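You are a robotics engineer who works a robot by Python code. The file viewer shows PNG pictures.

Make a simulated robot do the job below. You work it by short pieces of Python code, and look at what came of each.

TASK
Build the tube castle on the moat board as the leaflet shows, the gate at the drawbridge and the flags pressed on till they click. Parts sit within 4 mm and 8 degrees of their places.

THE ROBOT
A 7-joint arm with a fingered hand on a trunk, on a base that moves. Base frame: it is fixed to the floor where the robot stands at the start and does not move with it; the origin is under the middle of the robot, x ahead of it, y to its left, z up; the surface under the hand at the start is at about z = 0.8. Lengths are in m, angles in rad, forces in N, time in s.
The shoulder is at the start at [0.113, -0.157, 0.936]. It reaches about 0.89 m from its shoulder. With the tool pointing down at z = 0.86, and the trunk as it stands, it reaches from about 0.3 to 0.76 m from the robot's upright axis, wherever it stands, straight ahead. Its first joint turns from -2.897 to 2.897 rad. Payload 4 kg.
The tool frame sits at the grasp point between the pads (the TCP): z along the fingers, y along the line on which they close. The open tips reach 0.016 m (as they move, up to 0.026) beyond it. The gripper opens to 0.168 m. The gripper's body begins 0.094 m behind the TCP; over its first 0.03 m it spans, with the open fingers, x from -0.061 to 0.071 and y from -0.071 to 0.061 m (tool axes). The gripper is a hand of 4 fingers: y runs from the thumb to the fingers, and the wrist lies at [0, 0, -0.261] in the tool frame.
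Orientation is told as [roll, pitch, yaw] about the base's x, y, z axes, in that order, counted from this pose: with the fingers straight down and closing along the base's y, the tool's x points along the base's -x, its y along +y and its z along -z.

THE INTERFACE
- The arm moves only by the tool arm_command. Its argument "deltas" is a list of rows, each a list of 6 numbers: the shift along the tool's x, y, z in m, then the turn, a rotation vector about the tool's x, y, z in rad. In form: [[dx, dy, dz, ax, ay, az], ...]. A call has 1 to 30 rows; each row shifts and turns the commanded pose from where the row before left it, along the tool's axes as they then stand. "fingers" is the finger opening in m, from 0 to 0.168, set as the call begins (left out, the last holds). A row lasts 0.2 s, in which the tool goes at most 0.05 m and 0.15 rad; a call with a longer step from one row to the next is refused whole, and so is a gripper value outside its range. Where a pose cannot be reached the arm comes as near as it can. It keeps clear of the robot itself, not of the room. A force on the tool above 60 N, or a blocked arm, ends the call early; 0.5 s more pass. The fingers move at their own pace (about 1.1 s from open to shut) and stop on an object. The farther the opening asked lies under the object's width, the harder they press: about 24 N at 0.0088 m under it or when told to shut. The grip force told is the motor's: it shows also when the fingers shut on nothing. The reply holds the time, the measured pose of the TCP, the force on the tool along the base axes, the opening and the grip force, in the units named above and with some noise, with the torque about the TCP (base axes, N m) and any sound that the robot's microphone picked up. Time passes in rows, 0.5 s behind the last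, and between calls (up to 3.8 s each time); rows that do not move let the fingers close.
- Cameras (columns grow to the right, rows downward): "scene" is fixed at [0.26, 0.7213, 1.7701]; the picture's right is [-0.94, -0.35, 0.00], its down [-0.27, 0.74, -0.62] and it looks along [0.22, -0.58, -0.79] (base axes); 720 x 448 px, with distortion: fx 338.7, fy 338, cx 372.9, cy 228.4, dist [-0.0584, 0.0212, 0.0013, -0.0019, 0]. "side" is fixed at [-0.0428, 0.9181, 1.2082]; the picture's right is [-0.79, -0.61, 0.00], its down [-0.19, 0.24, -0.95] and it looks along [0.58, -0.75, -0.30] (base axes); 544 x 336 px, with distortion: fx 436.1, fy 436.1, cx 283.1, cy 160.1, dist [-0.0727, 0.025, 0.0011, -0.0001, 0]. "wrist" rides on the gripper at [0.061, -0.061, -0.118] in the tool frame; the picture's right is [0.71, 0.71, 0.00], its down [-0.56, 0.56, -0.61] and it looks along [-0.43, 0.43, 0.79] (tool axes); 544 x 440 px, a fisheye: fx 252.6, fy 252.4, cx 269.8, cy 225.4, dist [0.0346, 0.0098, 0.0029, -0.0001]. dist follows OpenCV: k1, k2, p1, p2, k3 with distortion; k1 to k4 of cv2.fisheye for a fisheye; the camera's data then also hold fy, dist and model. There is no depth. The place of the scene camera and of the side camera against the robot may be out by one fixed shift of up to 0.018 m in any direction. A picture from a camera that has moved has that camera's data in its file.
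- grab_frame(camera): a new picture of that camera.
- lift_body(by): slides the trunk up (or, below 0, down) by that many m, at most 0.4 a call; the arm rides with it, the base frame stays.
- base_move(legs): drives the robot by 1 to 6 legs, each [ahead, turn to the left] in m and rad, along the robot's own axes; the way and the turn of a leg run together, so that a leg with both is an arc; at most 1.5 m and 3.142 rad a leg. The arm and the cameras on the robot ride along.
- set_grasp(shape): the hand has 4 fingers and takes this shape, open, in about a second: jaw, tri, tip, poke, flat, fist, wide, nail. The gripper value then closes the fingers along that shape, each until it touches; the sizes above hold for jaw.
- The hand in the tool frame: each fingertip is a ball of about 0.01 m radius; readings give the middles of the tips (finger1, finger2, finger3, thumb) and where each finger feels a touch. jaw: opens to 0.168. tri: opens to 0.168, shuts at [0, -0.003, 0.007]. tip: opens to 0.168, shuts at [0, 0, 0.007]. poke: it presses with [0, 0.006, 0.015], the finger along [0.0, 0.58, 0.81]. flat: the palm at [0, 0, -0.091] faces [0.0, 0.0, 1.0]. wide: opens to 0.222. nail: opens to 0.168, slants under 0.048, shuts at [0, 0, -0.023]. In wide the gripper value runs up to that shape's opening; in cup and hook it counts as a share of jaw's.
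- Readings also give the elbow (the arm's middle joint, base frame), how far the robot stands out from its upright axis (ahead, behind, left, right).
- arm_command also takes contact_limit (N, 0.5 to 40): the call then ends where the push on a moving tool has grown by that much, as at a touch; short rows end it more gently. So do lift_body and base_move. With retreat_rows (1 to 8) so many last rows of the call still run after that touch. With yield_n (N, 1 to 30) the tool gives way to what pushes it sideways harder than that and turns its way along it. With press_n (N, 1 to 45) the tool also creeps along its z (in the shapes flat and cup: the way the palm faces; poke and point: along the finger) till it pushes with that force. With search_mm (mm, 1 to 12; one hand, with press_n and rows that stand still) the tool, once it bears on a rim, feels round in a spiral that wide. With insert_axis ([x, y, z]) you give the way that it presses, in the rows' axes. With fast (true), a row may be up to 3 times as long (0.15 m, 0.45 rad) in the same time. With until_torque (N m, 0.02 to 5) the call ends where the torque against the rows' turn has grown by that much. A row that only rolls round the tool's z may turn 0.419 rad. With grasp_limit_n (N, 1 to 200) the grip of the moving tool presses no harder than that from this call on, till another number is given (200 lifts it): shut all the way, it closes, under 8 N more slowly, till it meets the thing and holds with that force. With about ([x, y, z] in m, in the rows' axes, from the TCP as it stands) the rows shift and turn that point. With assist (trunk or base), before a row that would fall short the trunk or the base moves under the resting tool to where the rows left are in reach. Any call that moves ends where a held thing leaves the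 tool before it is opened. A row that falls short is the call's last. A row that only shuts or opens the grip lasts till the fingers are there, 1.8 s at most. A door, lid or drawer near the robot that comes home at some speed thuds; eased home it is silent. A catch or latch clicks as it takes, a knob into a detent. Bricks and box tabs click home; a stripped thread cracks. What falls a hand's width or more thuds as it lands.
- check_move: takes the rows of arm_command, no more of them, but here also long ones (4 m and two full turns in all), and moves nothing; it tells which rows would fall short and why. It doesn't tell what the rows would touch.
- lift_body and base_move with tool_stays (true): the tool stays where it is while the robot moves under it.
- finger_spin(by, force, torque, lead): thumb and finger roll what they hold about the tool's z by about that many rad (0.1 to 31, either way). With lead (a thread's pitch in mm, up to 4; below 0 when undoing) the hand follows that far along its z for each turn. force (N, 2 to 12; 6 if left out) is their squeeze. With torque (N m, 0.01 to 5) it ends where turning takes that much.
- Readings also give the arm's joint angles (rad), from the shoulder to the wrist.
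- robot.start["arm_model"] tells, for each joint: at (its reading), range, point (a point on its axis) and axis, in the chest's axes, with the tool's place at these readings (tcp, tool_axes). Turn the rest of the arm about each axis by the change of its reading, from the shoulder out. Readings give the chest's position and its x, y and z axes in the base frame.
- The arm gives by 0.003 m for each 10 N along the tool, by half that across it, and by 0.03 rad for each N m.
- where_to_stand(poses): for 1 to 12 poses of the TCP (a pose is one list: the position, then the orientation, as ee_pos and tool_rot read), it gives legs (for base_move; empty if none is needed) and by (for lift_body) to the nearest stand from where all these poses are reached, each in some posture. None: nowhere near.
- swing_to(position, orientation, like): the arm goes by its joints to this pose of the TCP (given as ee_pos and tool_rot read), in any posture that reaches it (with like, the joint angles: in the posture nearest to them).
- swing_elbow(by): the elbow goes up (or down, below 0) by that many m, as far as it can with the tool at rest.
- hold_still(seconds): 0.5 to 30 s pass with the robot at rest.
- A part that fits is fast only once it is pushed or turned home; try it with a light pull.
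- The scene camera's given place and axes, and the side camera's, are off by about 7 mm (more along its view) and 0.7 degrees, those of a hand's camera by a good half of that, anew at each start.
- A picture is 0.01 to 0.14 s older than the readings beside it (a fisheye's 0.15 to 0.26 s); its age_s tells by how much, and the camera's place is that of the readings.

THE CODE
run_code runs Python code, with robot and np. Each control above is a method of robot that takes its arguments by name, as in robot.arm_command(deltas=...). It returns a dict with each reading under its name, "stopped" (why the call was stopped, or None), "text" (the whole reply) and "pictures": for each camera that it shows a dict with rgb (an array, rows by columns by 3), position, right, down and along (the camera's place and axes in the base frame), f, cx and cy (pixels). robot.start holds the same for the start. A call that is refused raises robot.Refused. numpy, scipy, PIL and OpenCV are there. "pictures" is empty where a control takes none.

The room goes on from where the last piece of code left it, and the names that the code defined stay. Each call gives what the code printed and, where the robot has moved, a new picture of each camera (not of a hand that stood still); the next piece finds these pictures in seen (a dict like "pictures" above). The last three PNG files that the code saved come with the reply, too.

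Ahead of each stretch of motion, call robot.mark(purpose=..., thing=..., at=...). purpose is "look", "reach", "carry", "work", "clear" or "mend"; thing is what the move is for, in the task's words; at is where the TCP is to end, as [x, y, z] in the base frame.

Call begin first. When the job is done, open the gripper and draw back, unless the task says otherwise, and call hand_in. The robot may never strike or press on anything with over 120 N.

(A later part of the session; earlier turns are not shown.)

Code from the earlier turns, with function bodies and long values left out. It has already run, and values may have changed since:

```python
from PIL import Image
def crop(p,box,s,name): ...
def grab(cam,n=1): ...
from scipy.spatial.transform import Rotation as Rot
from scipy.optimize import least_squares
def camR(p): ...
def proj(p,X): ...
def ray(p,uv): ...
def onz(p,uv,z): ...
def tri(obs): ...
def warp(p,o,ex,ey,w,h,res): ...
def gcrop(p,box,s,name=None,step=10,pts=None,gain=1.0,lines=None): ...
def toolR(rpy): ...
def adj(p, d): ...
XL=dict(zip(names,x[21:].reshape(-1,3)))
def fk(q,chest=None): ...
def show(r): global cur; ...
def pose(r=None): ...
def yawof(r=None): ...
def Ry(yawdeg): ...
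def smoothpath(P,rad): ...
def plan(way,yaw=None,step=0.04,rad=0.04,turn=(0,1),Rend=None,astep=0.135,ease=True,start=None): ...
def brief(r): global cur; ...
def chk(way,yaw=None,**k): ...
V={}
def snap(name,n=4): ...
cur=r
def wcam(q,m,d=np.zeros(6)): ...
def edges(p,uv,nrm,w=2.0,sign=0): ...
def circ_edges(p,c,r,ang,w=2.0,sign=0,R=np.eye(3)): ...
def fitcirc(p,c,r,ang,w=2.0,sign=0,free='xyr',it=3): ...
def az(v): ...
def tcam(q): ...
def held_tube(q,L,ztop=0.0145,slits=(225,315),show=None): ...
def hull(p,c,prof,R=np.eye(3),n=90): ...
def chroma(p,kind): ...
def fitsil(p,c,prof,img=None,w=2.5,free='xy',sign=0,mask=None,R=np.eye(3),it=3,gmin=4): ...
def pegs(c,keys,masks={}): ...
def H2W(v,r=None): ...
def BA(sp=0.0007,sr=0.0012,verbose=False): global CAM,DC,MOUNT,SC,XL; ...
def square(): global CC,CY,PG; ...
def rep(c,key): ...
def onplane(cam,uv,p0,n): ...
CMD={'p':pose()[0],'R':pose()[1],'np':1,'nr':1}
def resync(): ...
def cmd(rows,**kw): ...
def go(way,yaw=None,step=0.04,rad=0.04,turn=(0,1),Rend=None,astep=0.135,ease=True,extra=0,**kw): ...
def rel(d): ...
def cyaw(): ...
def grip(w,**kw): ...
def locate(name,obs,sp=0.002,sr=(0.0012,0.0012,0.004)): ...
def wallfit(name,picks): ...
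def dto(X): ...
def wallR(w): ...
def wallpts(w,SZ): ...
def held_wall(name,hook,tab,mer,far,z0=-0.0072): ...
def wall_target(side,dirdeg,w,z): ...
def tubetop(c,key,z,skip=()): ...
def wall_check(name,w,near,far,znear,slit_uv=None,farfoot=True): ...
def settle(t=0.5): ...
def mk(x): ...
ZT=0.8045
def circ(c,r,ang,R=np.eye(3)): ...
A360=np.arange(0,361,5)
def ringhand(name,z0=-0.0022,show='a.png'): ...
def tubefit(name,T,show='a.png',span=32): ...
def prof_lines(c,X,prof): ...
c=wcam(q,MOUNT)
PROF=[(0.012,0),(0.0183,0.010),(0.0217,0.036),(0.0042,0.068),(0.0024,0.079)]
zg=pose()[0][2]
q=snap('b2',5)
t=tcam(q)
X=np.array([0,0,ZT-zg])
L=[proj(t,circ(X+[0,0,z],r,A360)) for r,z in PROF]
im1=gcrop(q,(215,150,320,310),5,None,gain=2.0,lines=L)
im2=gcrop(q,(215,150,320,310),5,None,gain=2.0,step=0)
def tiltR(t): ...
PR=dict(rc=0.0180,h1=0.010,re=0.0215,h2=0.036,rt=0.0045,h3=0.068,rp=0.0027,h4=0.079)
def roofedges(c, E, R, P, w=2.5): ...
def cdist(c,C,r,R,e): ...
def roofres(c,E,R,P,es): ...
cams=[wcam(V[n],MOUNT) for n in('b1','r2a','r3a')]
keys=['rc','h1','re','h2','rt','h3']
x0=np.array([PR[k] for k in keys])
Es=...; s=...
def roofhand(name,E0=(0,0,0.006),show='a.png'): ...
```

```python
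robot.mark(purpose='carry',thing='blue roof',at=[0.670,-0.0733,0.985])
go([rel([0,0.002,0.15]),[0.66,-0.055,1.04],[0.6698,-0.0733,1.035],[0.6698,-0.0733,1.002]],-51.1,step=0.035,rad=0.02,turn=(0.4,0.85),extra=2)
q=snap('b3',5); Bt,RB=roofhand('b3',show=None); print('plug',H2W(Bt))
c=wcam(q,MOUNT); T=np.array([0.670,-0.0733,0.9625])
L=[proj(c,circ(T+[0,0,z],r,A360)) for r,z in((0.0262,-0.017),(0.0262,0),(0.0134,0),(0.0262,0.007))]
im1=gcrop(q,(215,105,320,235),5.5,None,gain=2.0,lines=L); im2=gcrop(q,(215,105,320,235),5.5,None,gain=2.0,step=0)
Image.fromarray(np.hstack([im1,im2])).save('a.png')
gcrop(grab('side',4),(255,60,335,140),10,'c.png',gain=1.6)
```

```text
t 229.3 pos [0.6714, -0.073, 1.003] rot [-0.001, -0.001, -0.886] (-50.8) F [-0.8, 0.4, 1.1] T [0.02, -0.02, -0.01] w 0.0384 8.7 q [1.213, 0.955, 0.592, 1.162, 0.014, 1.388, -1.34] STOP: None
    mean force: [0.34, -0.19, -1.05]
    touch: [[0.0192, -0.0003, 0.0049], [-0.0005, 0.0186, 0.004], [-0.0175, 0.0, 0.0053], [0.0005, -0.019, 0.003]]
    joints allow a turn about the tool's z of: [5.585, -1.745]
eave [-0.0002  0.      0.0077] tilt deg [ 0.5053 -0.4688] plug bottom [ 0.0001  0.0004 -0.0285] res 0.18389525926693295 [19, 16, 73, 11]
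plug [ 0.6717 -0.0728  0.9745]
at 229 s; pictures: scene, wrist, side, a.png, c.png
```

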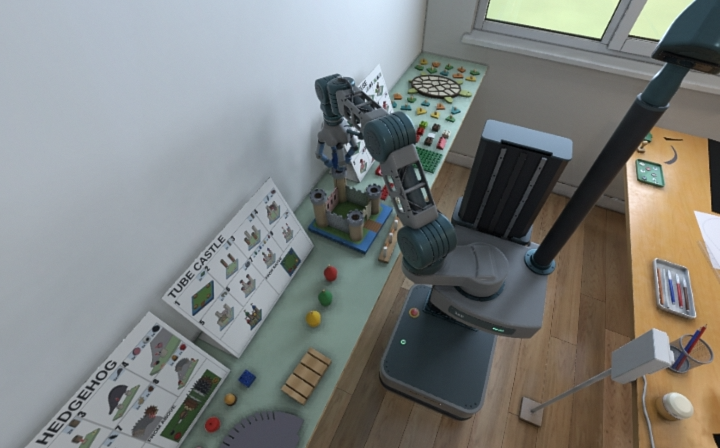

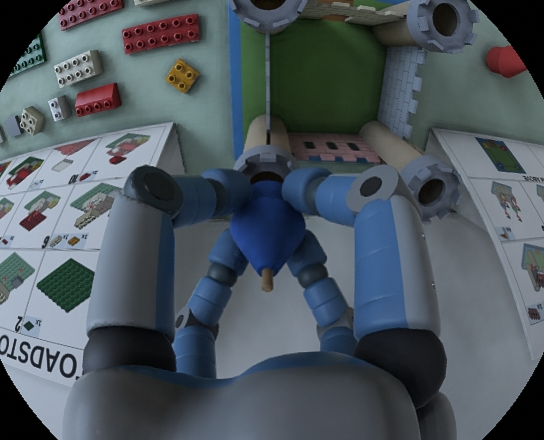

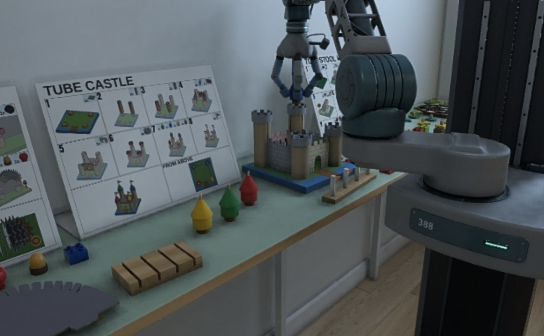

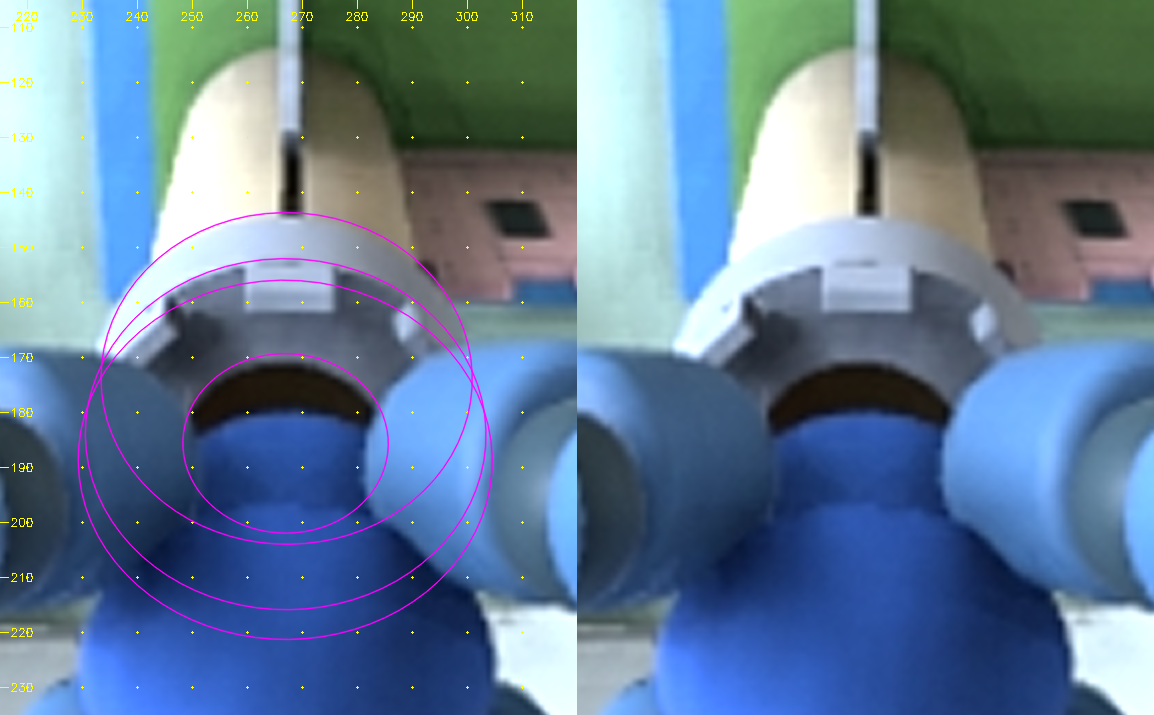

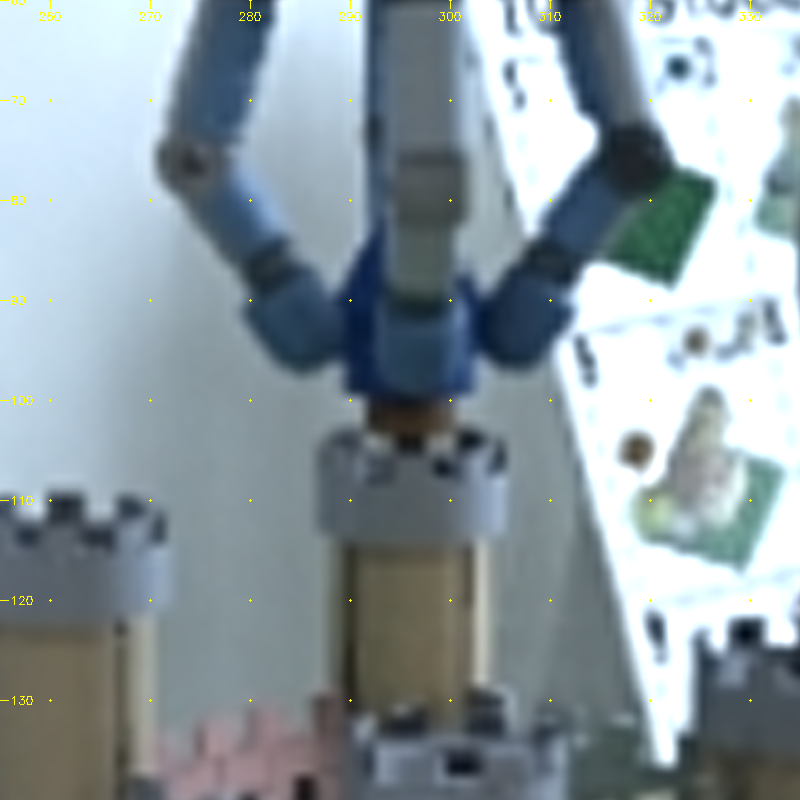

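```python
def holefit(name,T,show='a.png'):
    q=V[name]; c=wcam(q,MOUNT); T=np.array(T,float); a0=np.degrees(np.arctan2(*(c['position']-T)[[1,0]])); I=np.eye(3)
    for it in range(3):
        w=3 if it==0 else 1.5
        e1=circ_edges(c,T,0.0134,np.r_[a0-50:a0+51:4],w,1); e2=circ_edges(c,T-[0,0,0.0175],0.0264,np.r_[a0-75:a0+76:4],w,0)
        s=least_squares(lambda x:np.r_[cdist(c,np.r_[x,T[2]],0.0134,I,e1),0.7*cdist(c,np.r_[x,T[2]-0.0175],0.0264,I,e2)],T[:2],loss='soft_l1',f_scale=0.3,x_scale=0.001,diff_step=1e-5); T[:2]=s.x
    print('hole',T,np.median(np.abs(s.fun)),np.median(s.fun[:len(e1)]),np.median(s.fun[len(e1):]),len(e1),len(e2))
    if show: gcrop(q,(220,125,315,205),9,show,gain=1.8,pts=np.vstack([e1,e2]),lines=[proj(c,circ(T,0.0134,A360)),proj(c,circ(T-[0,0,0.0175],0.0264,A360))])
    return T
T=holefit('b3',[0.671,-0.0733,0.9625]); print(T-H2W(Bt))
```

```text
hole [ 0.671  -0.0737  0.9625] 0.20481925342491514 -0.10951977825162608 0.21163577300522585 26 34
[-0.0007 -0.0008 -0.012 ]
at 229 s; pictures: a.png
```

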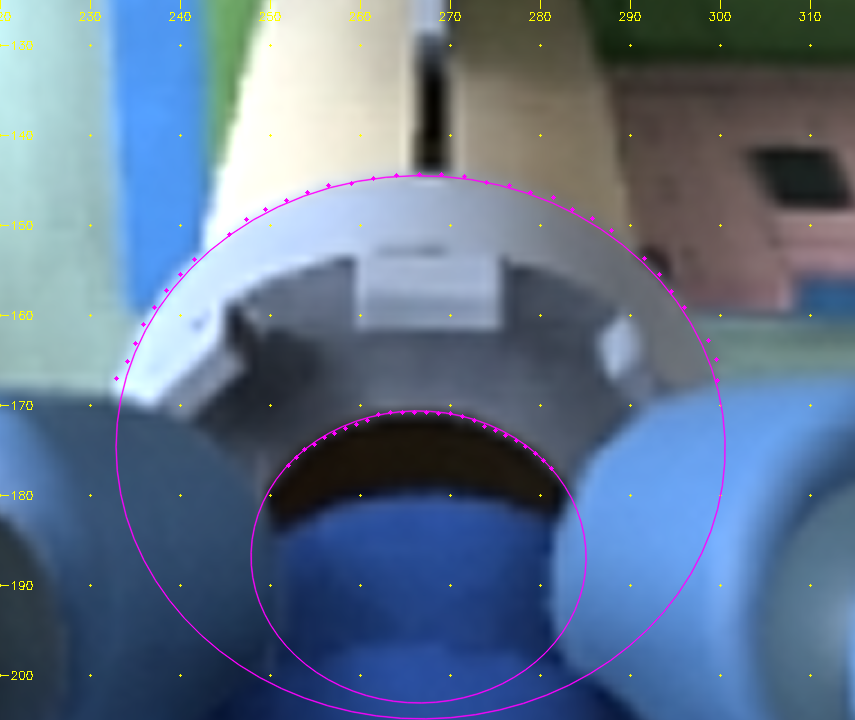

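```python
go([rel([-0.0006,-0.0007,-0.003]),rel([-0.0006,-0.0007,-0.023])],Rend=CMD['R'],step=0.0045,rad=0.001,contact_limit=3)
print('plug',H2W(Bt))
gcrop(grab('side',4),(255,60,335,140),10,'c.png',gain=1.6)
```

```text
t 231.3 pos [0.669, -0.0736, 0.9836] rot [-0.001, -0.002, -0.886] (-50.8) F [0.5, -0.4, 0.9] T [-0.01, 0.0, -0.02] w 0.0384 8.7 q [1.196, 0.977, 0.607, 1.203, 0.012, 1.33, -1.344] STOP: stopped in row 7: the force on the tool changed by as much as was asked; the commanded pose now lies on the row's line, as far along as the tool got
    touch: [[0.0185, 0.0015, 0.0061], [0.0005, 0.018, 0.0045], [-0.0184, 0.0003, 0.0067], [-0.0006, -0.019, 0.0038]]
    joints allow a turn about the tool's z of: [5.585, -1.745]
    stopped in row 7: the force on the tool changed by as much as was asked; the commanded pose now lies on the row's line, as far along as the tool got
plug [ 0.6693 -0.0735  0.9551]
at 231 s; pictures: scene, wrist, side, c.png
```

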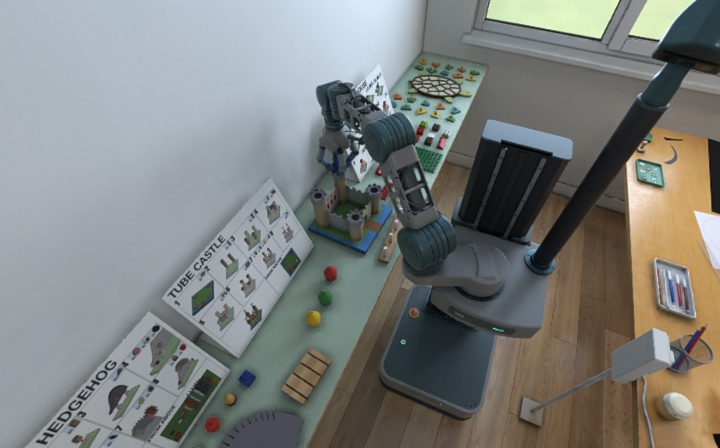

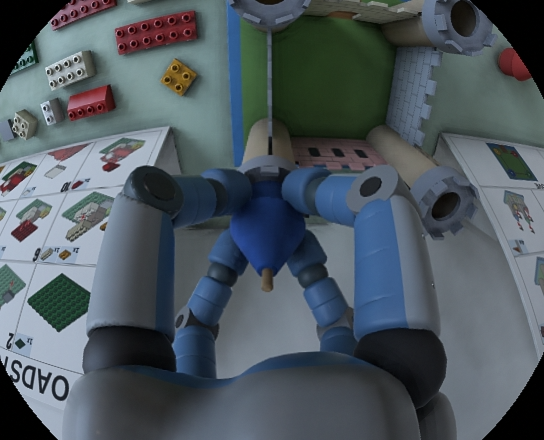

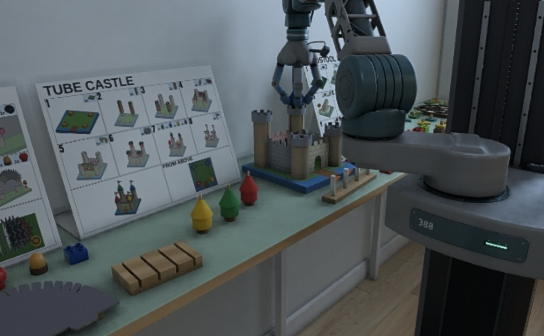

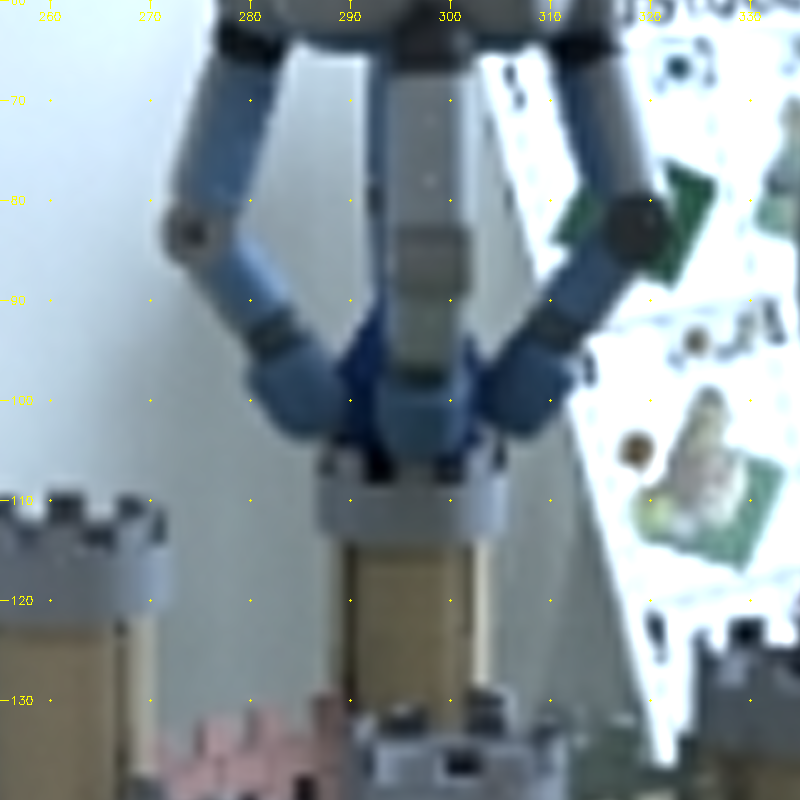

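```python
robot.mark(purpose='clear',thing='blue roof',at=[0.669,-0.0736,1.06])
cmd([[0,0,-0.0015,0,0,0],[0]*6],fingers=0.064)
q=snap('b4',4)
gcrop(grab('side',4),(255,60,335,140),10,'c.png',gain=1.6)
gcrop(q,(200,130,340,300),5,'a.png',gain=2.0)
```

```text
t 232.1 pos [0.6687, -0.0739, 0.9848] rot [-0.003, -0.002, -0.886] (-50.8) F [0.2, -0.1, 0.7] T [-0.04, 0.01, 0.02] w 0.0595 0.1 q [1.199, 0.974, 0.607, 1.199, 0.012, 1.335, -1.344] STOP: None
    joints allow a turn about the tool's z of: [5.585, -1.745]
at 232 s; pictures: scene, wrist, side, c.png, a.png
```

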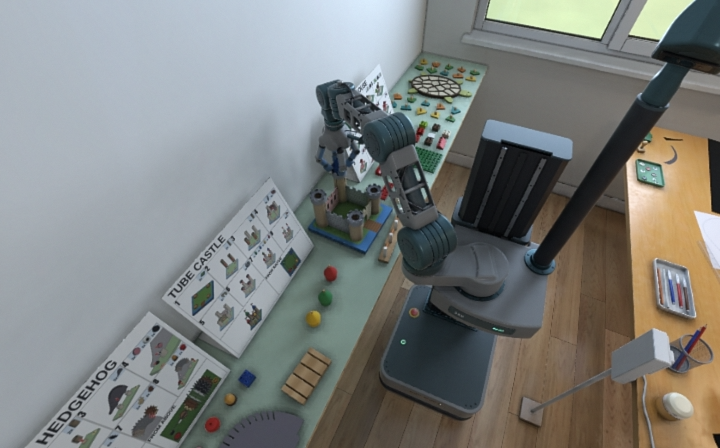

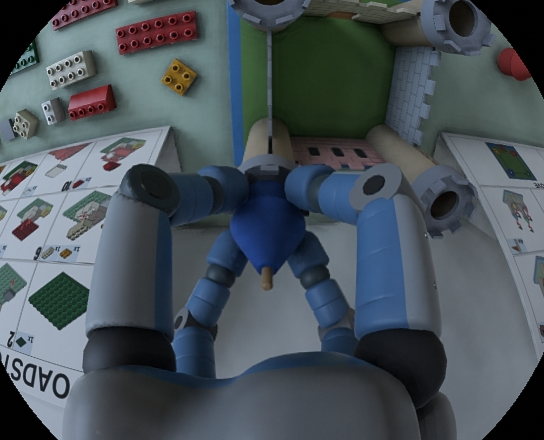

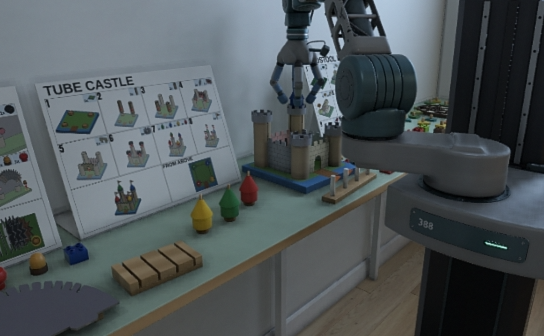

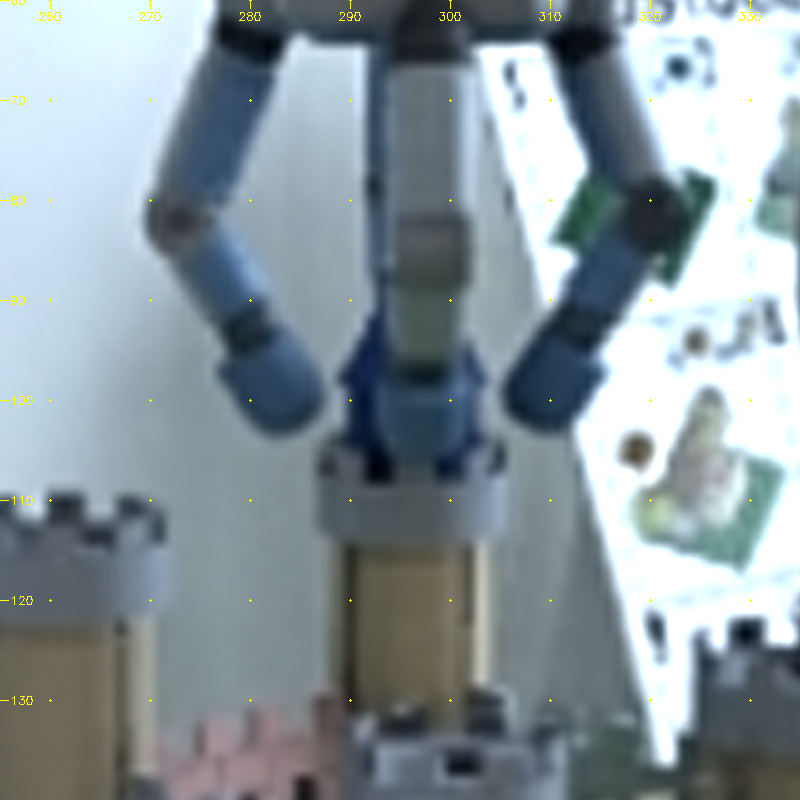

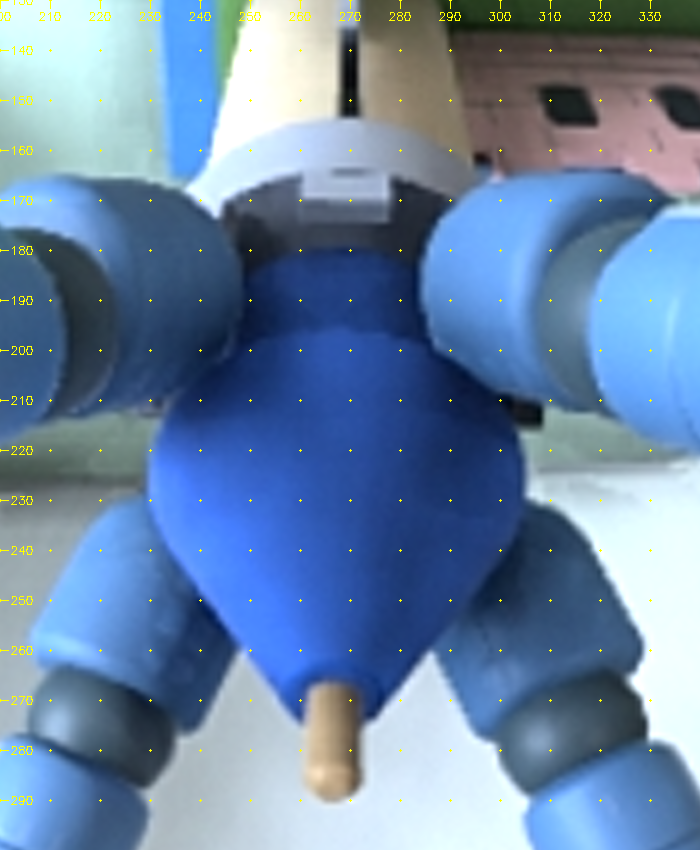

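```python
robot.mark(purpose='reach',thing='green roof',at=[0.5441,0.3304,0.8385])
go([rel([0,0,0.082]),[0.57,0.17,1.02],[0.5441,0.3304,0.955],[0.5441,0.3304,0.885]],-45,step=0.042,rad=0.022,turn=(0.3,0.8),extra=2)
def rooffree(name,X,show='a.png'):
    c=wcam(V[name],MOUNT); E=np.r_[X[:2],X[2]+PR['h2']]; I=np.eye(3)
    for it in range(3):
        es=roofedges(c,E,I,PR,3 if it==0 else 1.5)
        s=least_squares(lambda x:roofres(c,np.r_[x,E[2]],I,PR,es),E[:2],loss='soft_l1',f_scale=0.3,x_scale=0.001,diff_step=1e-5); E[:2]=s.x
    print('roof',E,np.median(np.abs(s.fun)),[len(e) for e in es])
    if show: gcrop(V[name],(215,130,320,250),6,show,gain=2.0,pts=np.vstack(es),lines=[proj(c,circ(E+[0,0,z-PR['h2']],r,A360)) for r,z in((PR['rc'],PR['h1']),(PR['re'],PR['h2']),(PR['rt'],PR['h3']))])
    return E
snap('g1',5); E=rooffree('g1',[0.5441,0.3304,ZT])
gcrop(grab('scene',4),(300,140,400,260),8,'c.png',gain=1.2)
```

```text
t 235.7 pos [0.5443, 0.3287, 0.8858] rot [0.0, 0.001, -0.791] (-45.3) F [-0.4, 0.6, 0.4] T [-0.01, 0.01, 0.0] w 0.065 0.1 q [0.365, 1.098, 0.291, 2.065, 0.0, 0.784, -0.717] STOP: None
    mean force: [0.52, 0.04, -0.49]
    joints allow a turn about the tool's z of: [3.665, -2.269]
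roof [0.5461 0.3295 0.8407] 0.200536022701725 [19, 13, 51, 11]
at 236 s; pictures: scene, wrist, side, a.png, c.png
```

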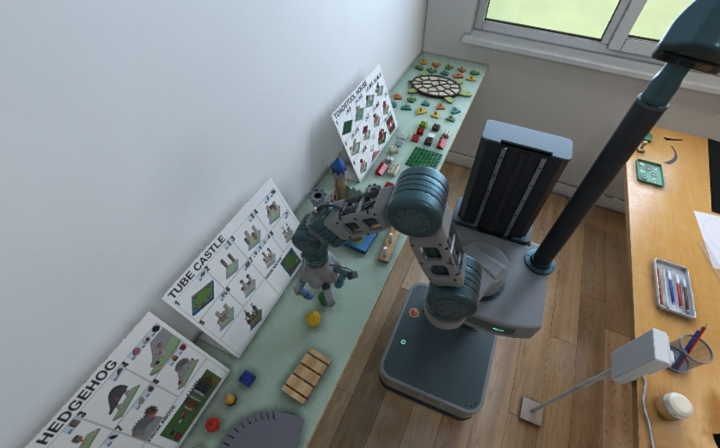

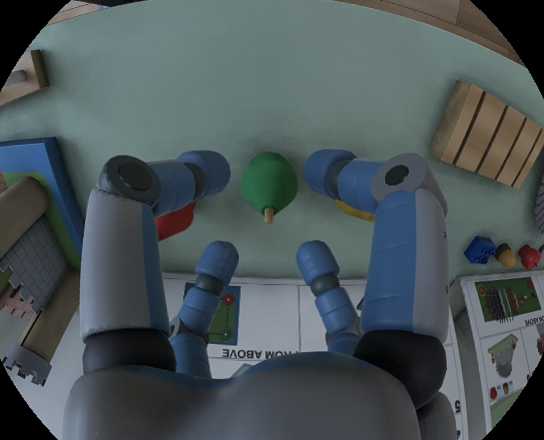

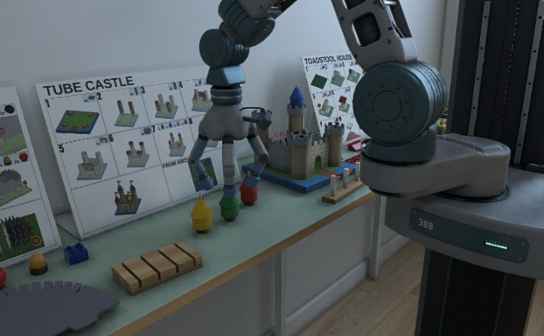

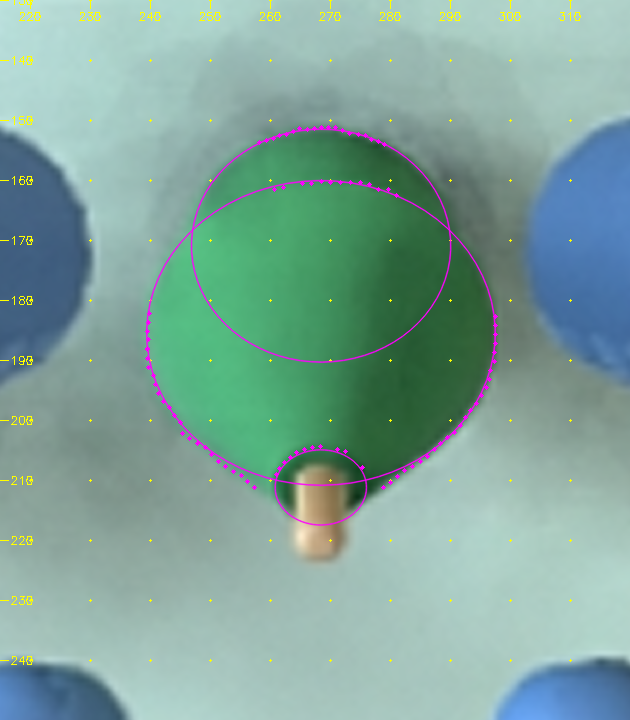

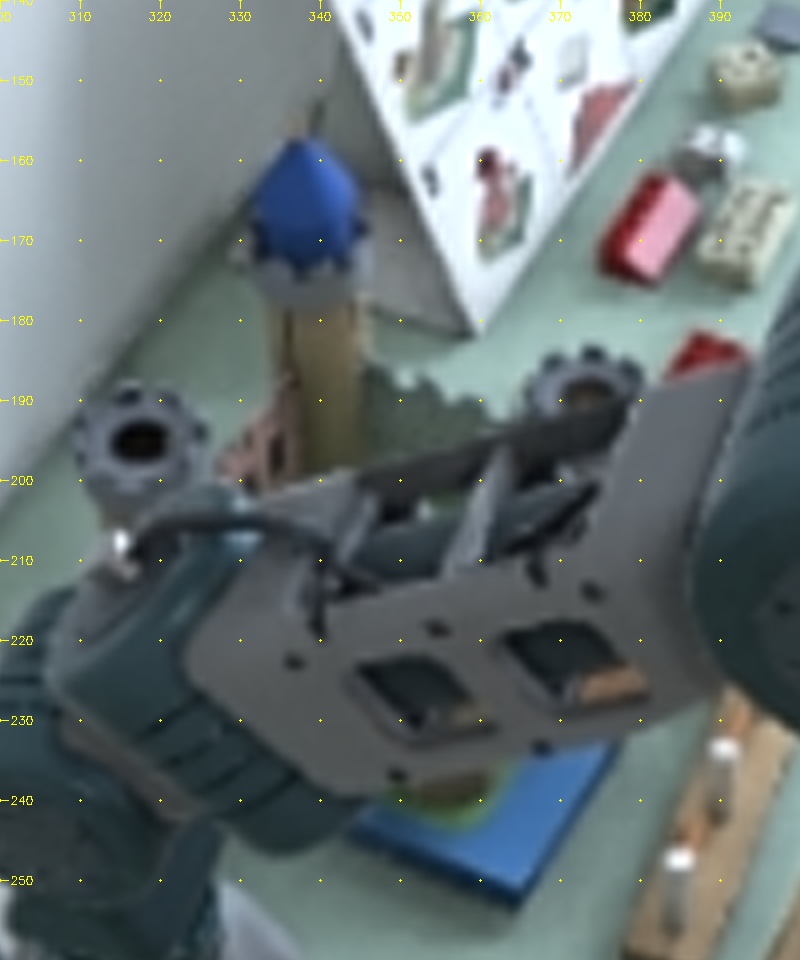

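```python
go([rel(dto([E[0]-0.0003,E[1],0.838]))],-45,step=0.016)
grip(0.02,grasp_limit_n=9)
assert cur['gripper_width']>0.032
robot.mark(purpose='carry',thing='green roof',at=[0.684,0.0607,0.985])
go([rel([0,0,0.105]),[0.60,0.19,1.015],[0.6838,0.0607,1.04],[0.6838,0.0607,1.002]],-51.1,step=0.038,rad=0.02,turn=(0.4,0.85),extra=2)
q=snap('g2',5); Bt,RB=roofhand('g2',show='b.png'); print('plug',H2W(Bt))
T=holefit('g2',[0.6843,0.0607,0.9625]); print(T-H2W(Bt))
```

```text
t 236.9 pos [0.5466, 0.331, 0.8385] rot [0.0, 0.001, -0.791] (-45.3) F [0.2, 0.1, -0.6] T [0.0, -0.02, -0.01] w 0.065 0.0 q [0.37, 1.086, 0.422, 2.082, 0.0, 0.639, -0.712] STOP: None
    joints allow a turn about the tool's z of: [3.665, -2.269]
t 238.3 pos [0.5466, 0.331, 0.8387] rot [0.0, 0.001, -0.791] (-45.3) F [0.8, -0.5, -0.3] T [0.01, -0.04, 0.03] w 0.0377 8.8 q [0.37, 1.087, 0.421, 2.084, 0.0, 0.637, -0.712] STOP: None
    mean force: [-0.16, 0.05, 0.05]
    touch: [[0.02, -0.0003, 0.0026], [0.0001, 0.0189, 0.0053], [-0.0195, 0.0004, 0.003], [-0.0003, -0.0196, 0.0042]]
    joints allow a turn about the tool's z of: [3.665, -2.269]
t 241.5 pos [0.6822, 0.0614, 1.0024] rot [0.0, 0.002, -0.894] (-51.2) F [-0.7, 0.7, 0.0] T [-0.01, -0.01, 0.02] w 0.0378 9.2 q [0.976, 0.974, 0.482, 1.34, 0.003, 1.321, -1.103] STOP: None
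    mean force: [-0.25, -0.47, -0.7]
    touch: [[0.0195, -0.0001, 0.0027], [0.0001, 0.0195, 0.0046], [-0.0187, 0.0002, 0.0033], [0.0002, -0.0184, 0.0042]]
    joints allow a turn about the tool's z of: [5.411, -1.92]
eave [-0.0003 -0.0001  0.0073] tilt deg [ 0.1439 -0.7246] plug bottom [ 0.0001 -0.     -0.0289] res 0.11906716935036904 [18, 14, 74, 12]
plug [0.6822 0.0613 0.9735]
hole [0.683  0.0609 0.9625] 0.28821533890810336 -0.19887401857090758 0.35423521243292705 26 35
[ 0.0008 -0.0004 -0.011 ]
at 241 s; pictures: scene, wrist, side, b.png, a.png
```

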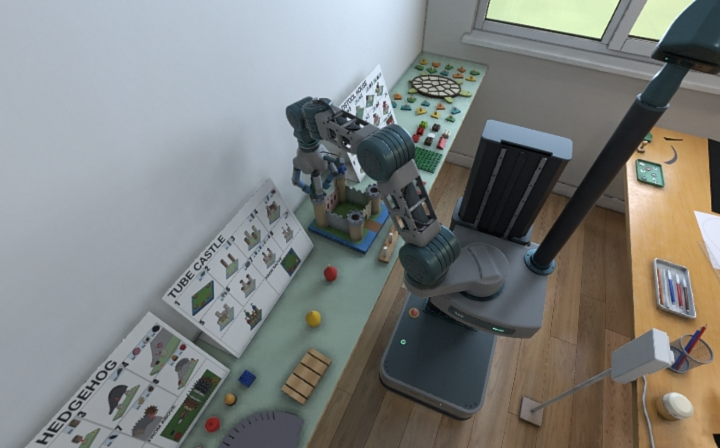

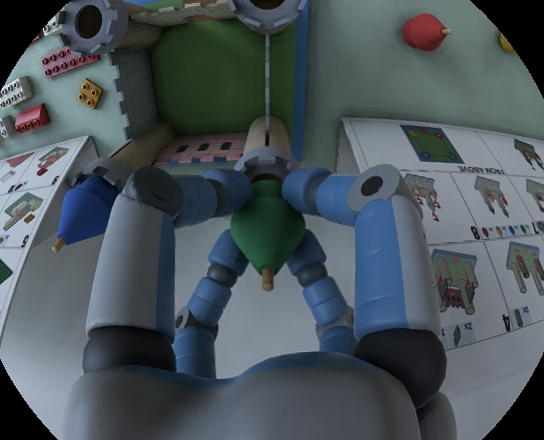

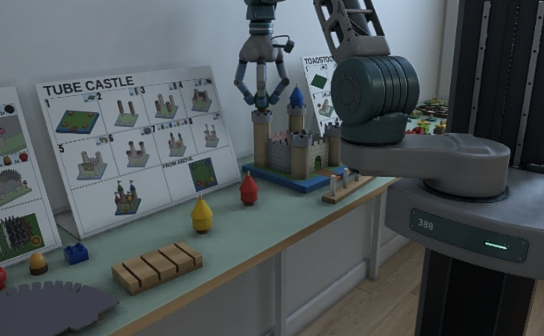

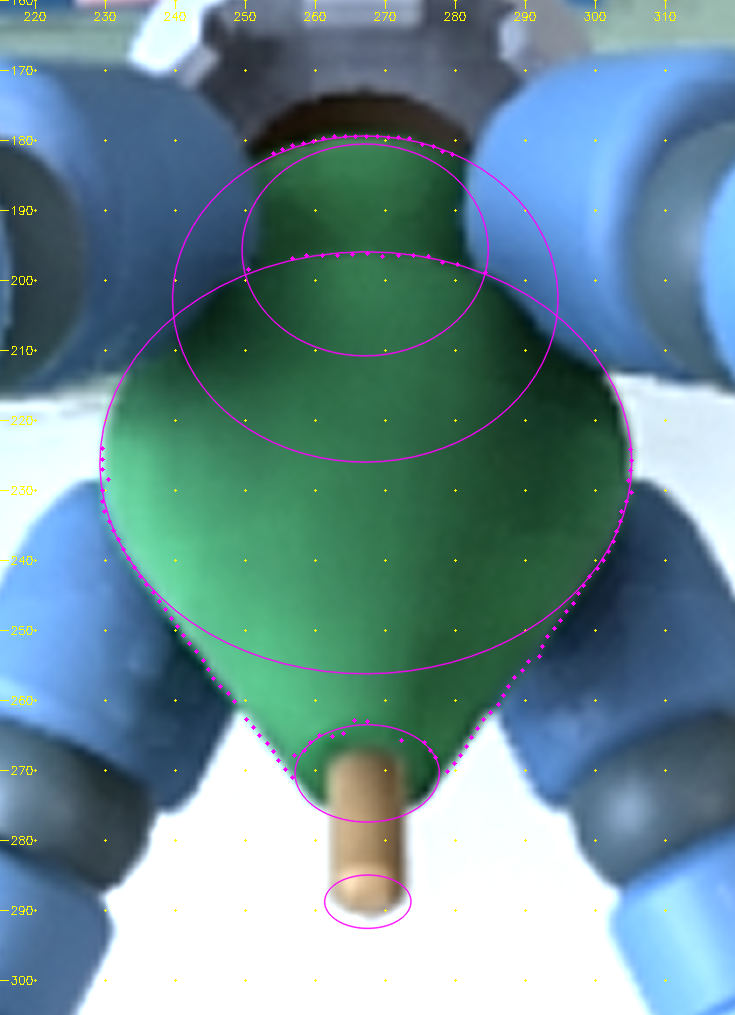

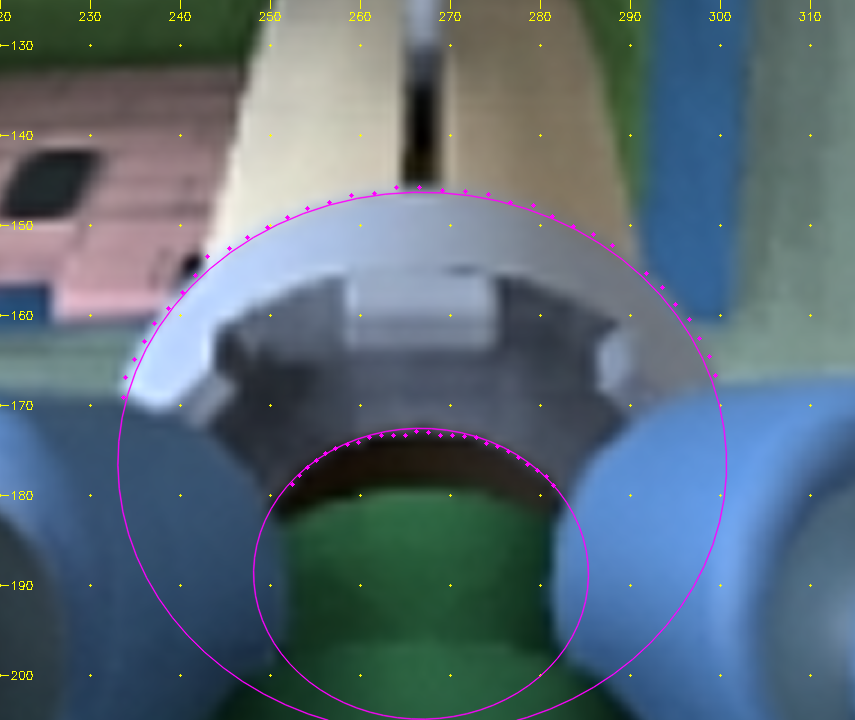

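```python
go([rel([0.0006,-0.0003,-0.003]),rel([0.0006,-0.0003,-0.0215])],Rend=CMD['R'],step=0.0045,rad=0.001,contact_limit=3)
print('plug',H2W(Bt))
gcrop(grab('side',4),(230,60,310,140),10,'c.png',gain=1.6)
```

```text
t 243.3 pos [0.685, 0.0624, 0.9835] rot [0.0, 0.0, -0.896] (-51.3) F [0.1, 0.3, 0.5] T [-0.04, 0.02, 0.0] w 0.0371 9.2 q [0.965, 0.981, 0.504, 1.367, 0.005, 1.272, -1.103] STOP: stopped in row 6: the force on the tool changed by as much as was asked; the commanded pose now lies on the row's line, as far along as the tool got
    touch: [[0.0193, -0.0003, 0.004], [-0.0006, 0.0192, 0.0051], [-0.0203, 0.0001, 0.006], [-0.0006, -0.0192, 0.0035]]
    joints allow a turn about the tool's z of: [4.014, -1.92]
    stopped in row 6: the force on the tool changed by as much as was asked; the commanded pose now lies on the row's line, as far along as the tool got
plug [0.6851 0.0623 0.9546]
at 243 s; pictures: scene, wrist, side, c.png
```

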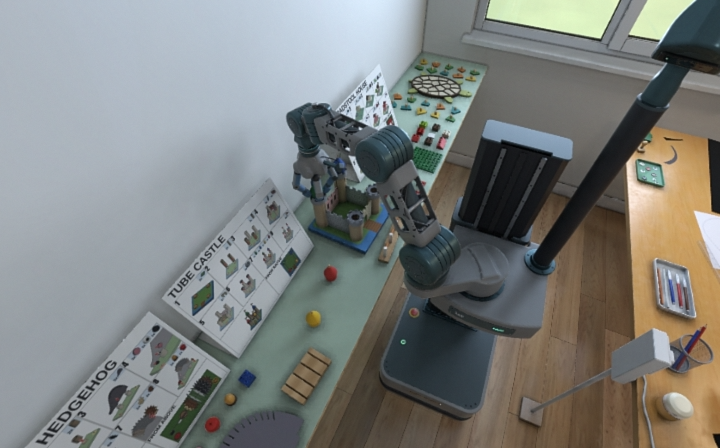

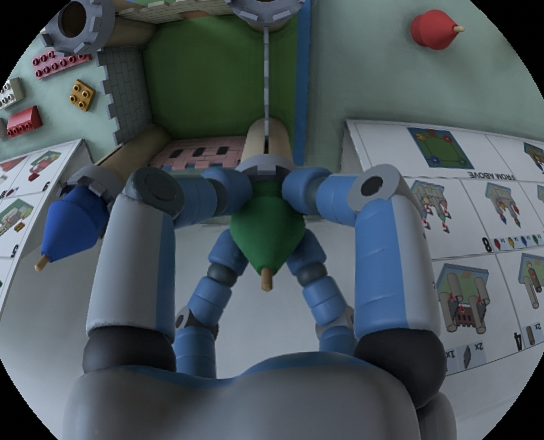

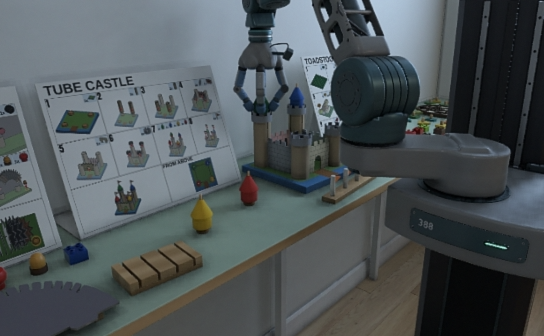

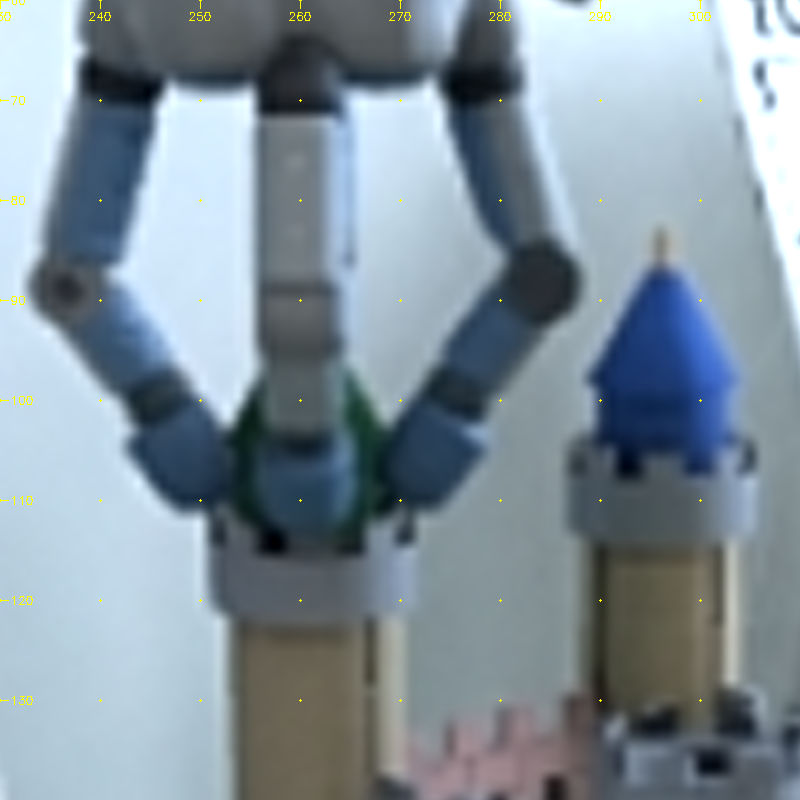

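```python
robot.mark(purpose='clear',thing='green roof',at=[0.684,0.061,1.06])
cmd([[0,0,-0.0015,0,0,0],[0]*6],fingers=0.064)
robot.mark(purpose='reach',thing='yellow roof',at=[0.552,0.4005,0.838])
go([rel([-0.001,-0.0005,0.082]),[0.58,0.26,1.02],[0.552,0.4005,0.955],[0.552,0.4005,0.885]],-45,step=0.042,rad=0.022,turn=(0.3,0.8),extra=2)
snap('y1',5); E=rooffree('y1',[0.552,0.4005,ZT])
gcrop(grab('side',4),(240,60,360,190),8,'c.png',gain=1.6)
```

```text
t 244.2 pos [0.6846, 0.0624, 0.9852] rot [0.0, 0.002, -0.896] (-51.3) F [1.0, -0.1, 0.1] T [0.0, 0.04, -0.01] w 0.0623 0.1 q [0.965, 0.983, 0.501, 1.368, 0.005, 1.274, -1.103] STOP: None
    joints allow a turn about the tool's z of: [4.014, -1.92]
t 247.6 pos [0.5519, 0.3993, 0.8836] rot [-0.002, 0.004, -0.781] (-44.7) F [0.4, 0.1, 0.7] T [-0.01, 0.01, 0.0] w 0.0635 0.1 q [0.321, 0.955, 0.37, 1.951, -0.002, 0.822, -0.539] STOP: None
    mean force: [0.42, -0.19, -0.79]
    joints allow a turn about the tool's z of: [3.491, -2.618]
roof [0.551  0.4013 0.8407] 0.11073619723745189 [19, 17, 51, 15]
at 248 s; pictures: scene, wrist, side, a.png, c.png
```

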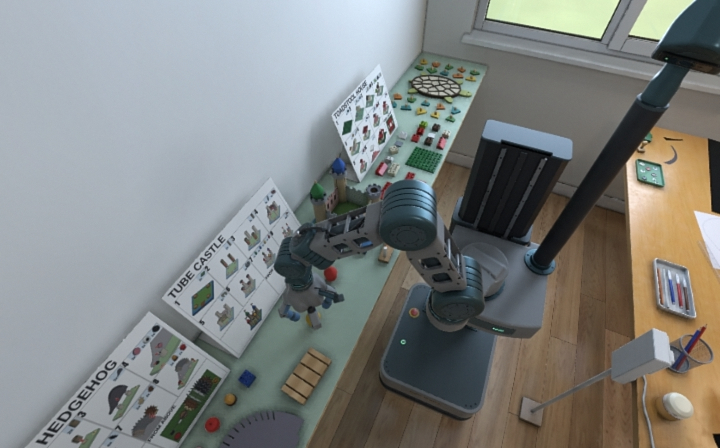

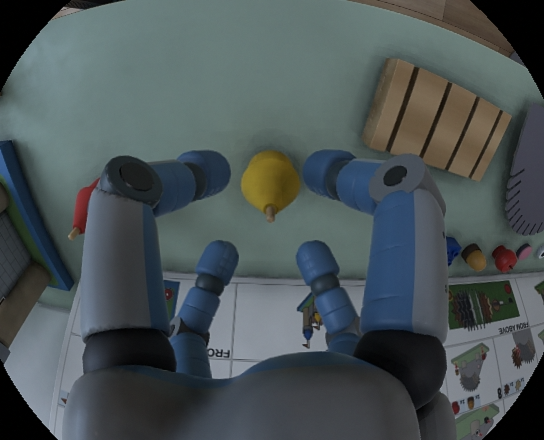

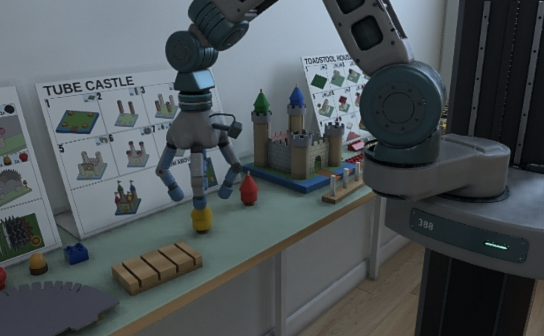

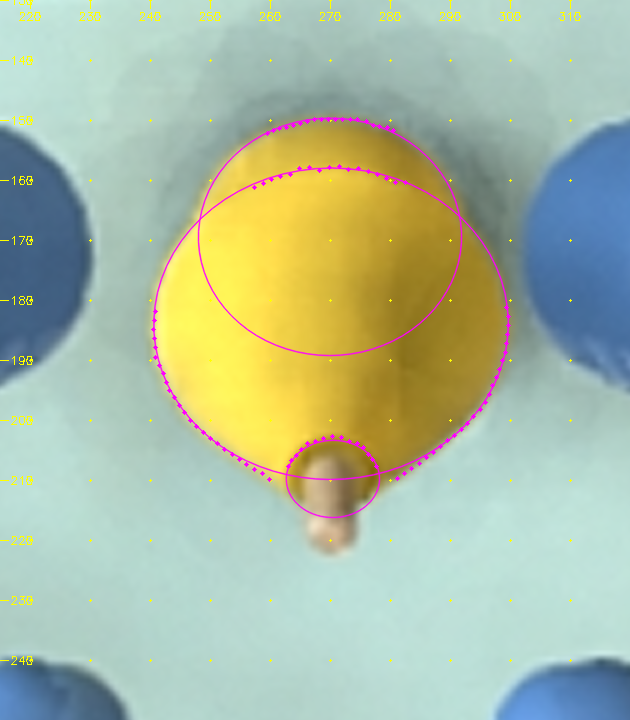

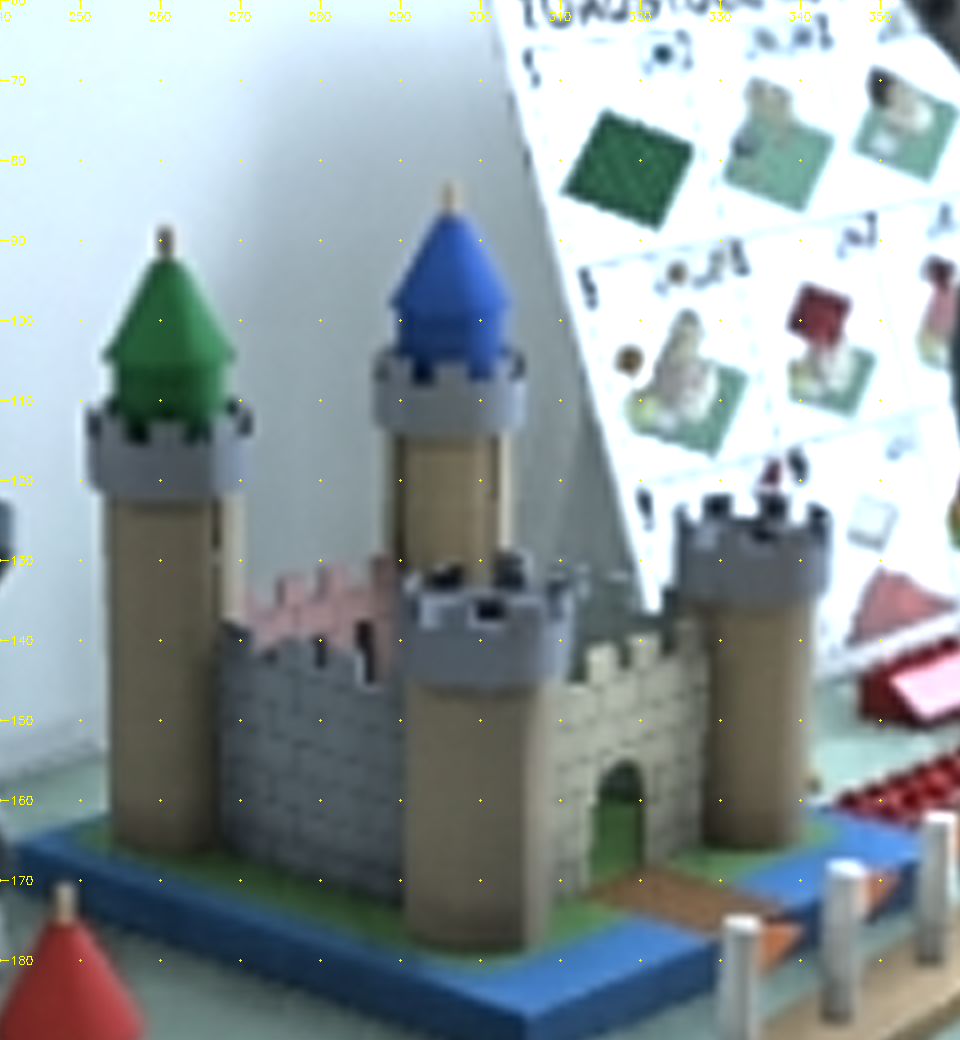

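```python
go([rel(dto([E[0],E[1],0.838]))],-45,step=0.016)
grip(0.02,grasp_limit_n=9)
assert cur['gripper_width']>0.032
robot.mark(purpose='carry',thing='yellow roof',at=[0.5345,-0.0585,0.949])
go([rel([0,0,0.09]),[0.54,0.2,0.985],[0.5342,-0.0585,1.005],[0.5342,-0.0585,0.966]],-51.1,step=0.04,rad=0.02,turn=(0.3,0.85),extra=2)
q=snap('y2',5); Bt,RB=roofhand('y2',show=None); print('plug',H2W(Bt))
T=holefit('y2',[0.5345,-0.0585,0.927]); print(T-H2W(Bt))
```

```text
t 248.8 pos [0.5509, 0.4022, 0.8391] rot [-0.003, 0.001, -0.784] (-44.9) F [1.2, 0.4, -0.4] T [-0.01, 0.01, -0.02] w 0.0635 0.1 q [0.321, 0.953, 0.478, 1.976, -0.002, 0.691, -0.534] STOP: None
    joints allow a turn about the tool's z of: [3.491, -2.618]
t 250.0 pos [0.5515, 0.4013, 0.8402] rot [-0.002, 0.002, -0.783] (-44.9) F [0.2, -0.3, -0.2] T [-0.01, 0.02, 0.0] w 0.0358 8.6 q [0.321, 0.953, 0.478, 1.976, -0.002, 0.689, -0.534] STOP: None
    mean force: [-0.22, 0.14, -0.14]
    touch: [[0.0188, -0.0003, 0.005], [0.0001, 0.0202, 0.0051], [-0.0181, -0.0007, 0.005], [-0.0003, -0.0173, 0.0048]]
    joints allow a turn about the tool's z of: [3.491, -2.618]
t 253.9 pos [0.5336, -0.0589, 0.9664] rot [0.001, 0.001, -0.887] (-50.8) F [-0.6, -0.6, -0.7] T [0.03, -0.01, -0.01] w 0.036 8.9 q [1.04, 1.36, 0.295, 1.744, -0.003, 1.105, -1.553] STOP: None
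    mean force: [0.13, -0.18, -0.11]
    touch: [[0.0194, -0.0001, 0.0049], [-0.0002, 0.0205, 0.0043], [-0.0183, -0.0002, 0.0054], [0.0005, -0.017, 0.0053]]
    joints allow a turn about the tool's z of: [4.538, -1.396]
eave [-0.0006  0.0006  0.0081] tilt deg [ 0.2202 -0.3687] plug bottom [-0.0004  0.0007 -0.0281] res 0.12926611252025078 [18, 17, 75, 12]
plug [ 0.5339 -0.0581  0.9383]
hole [ 0.5347 -0.0577  0.927 ] 0.34971796513182873 -0.21135535738690936 0.3851071376456057 26 34
[ 0.0008  0.0004 -0.0113]
at 254 s; pictures: scene, wrist, side, a.png
```

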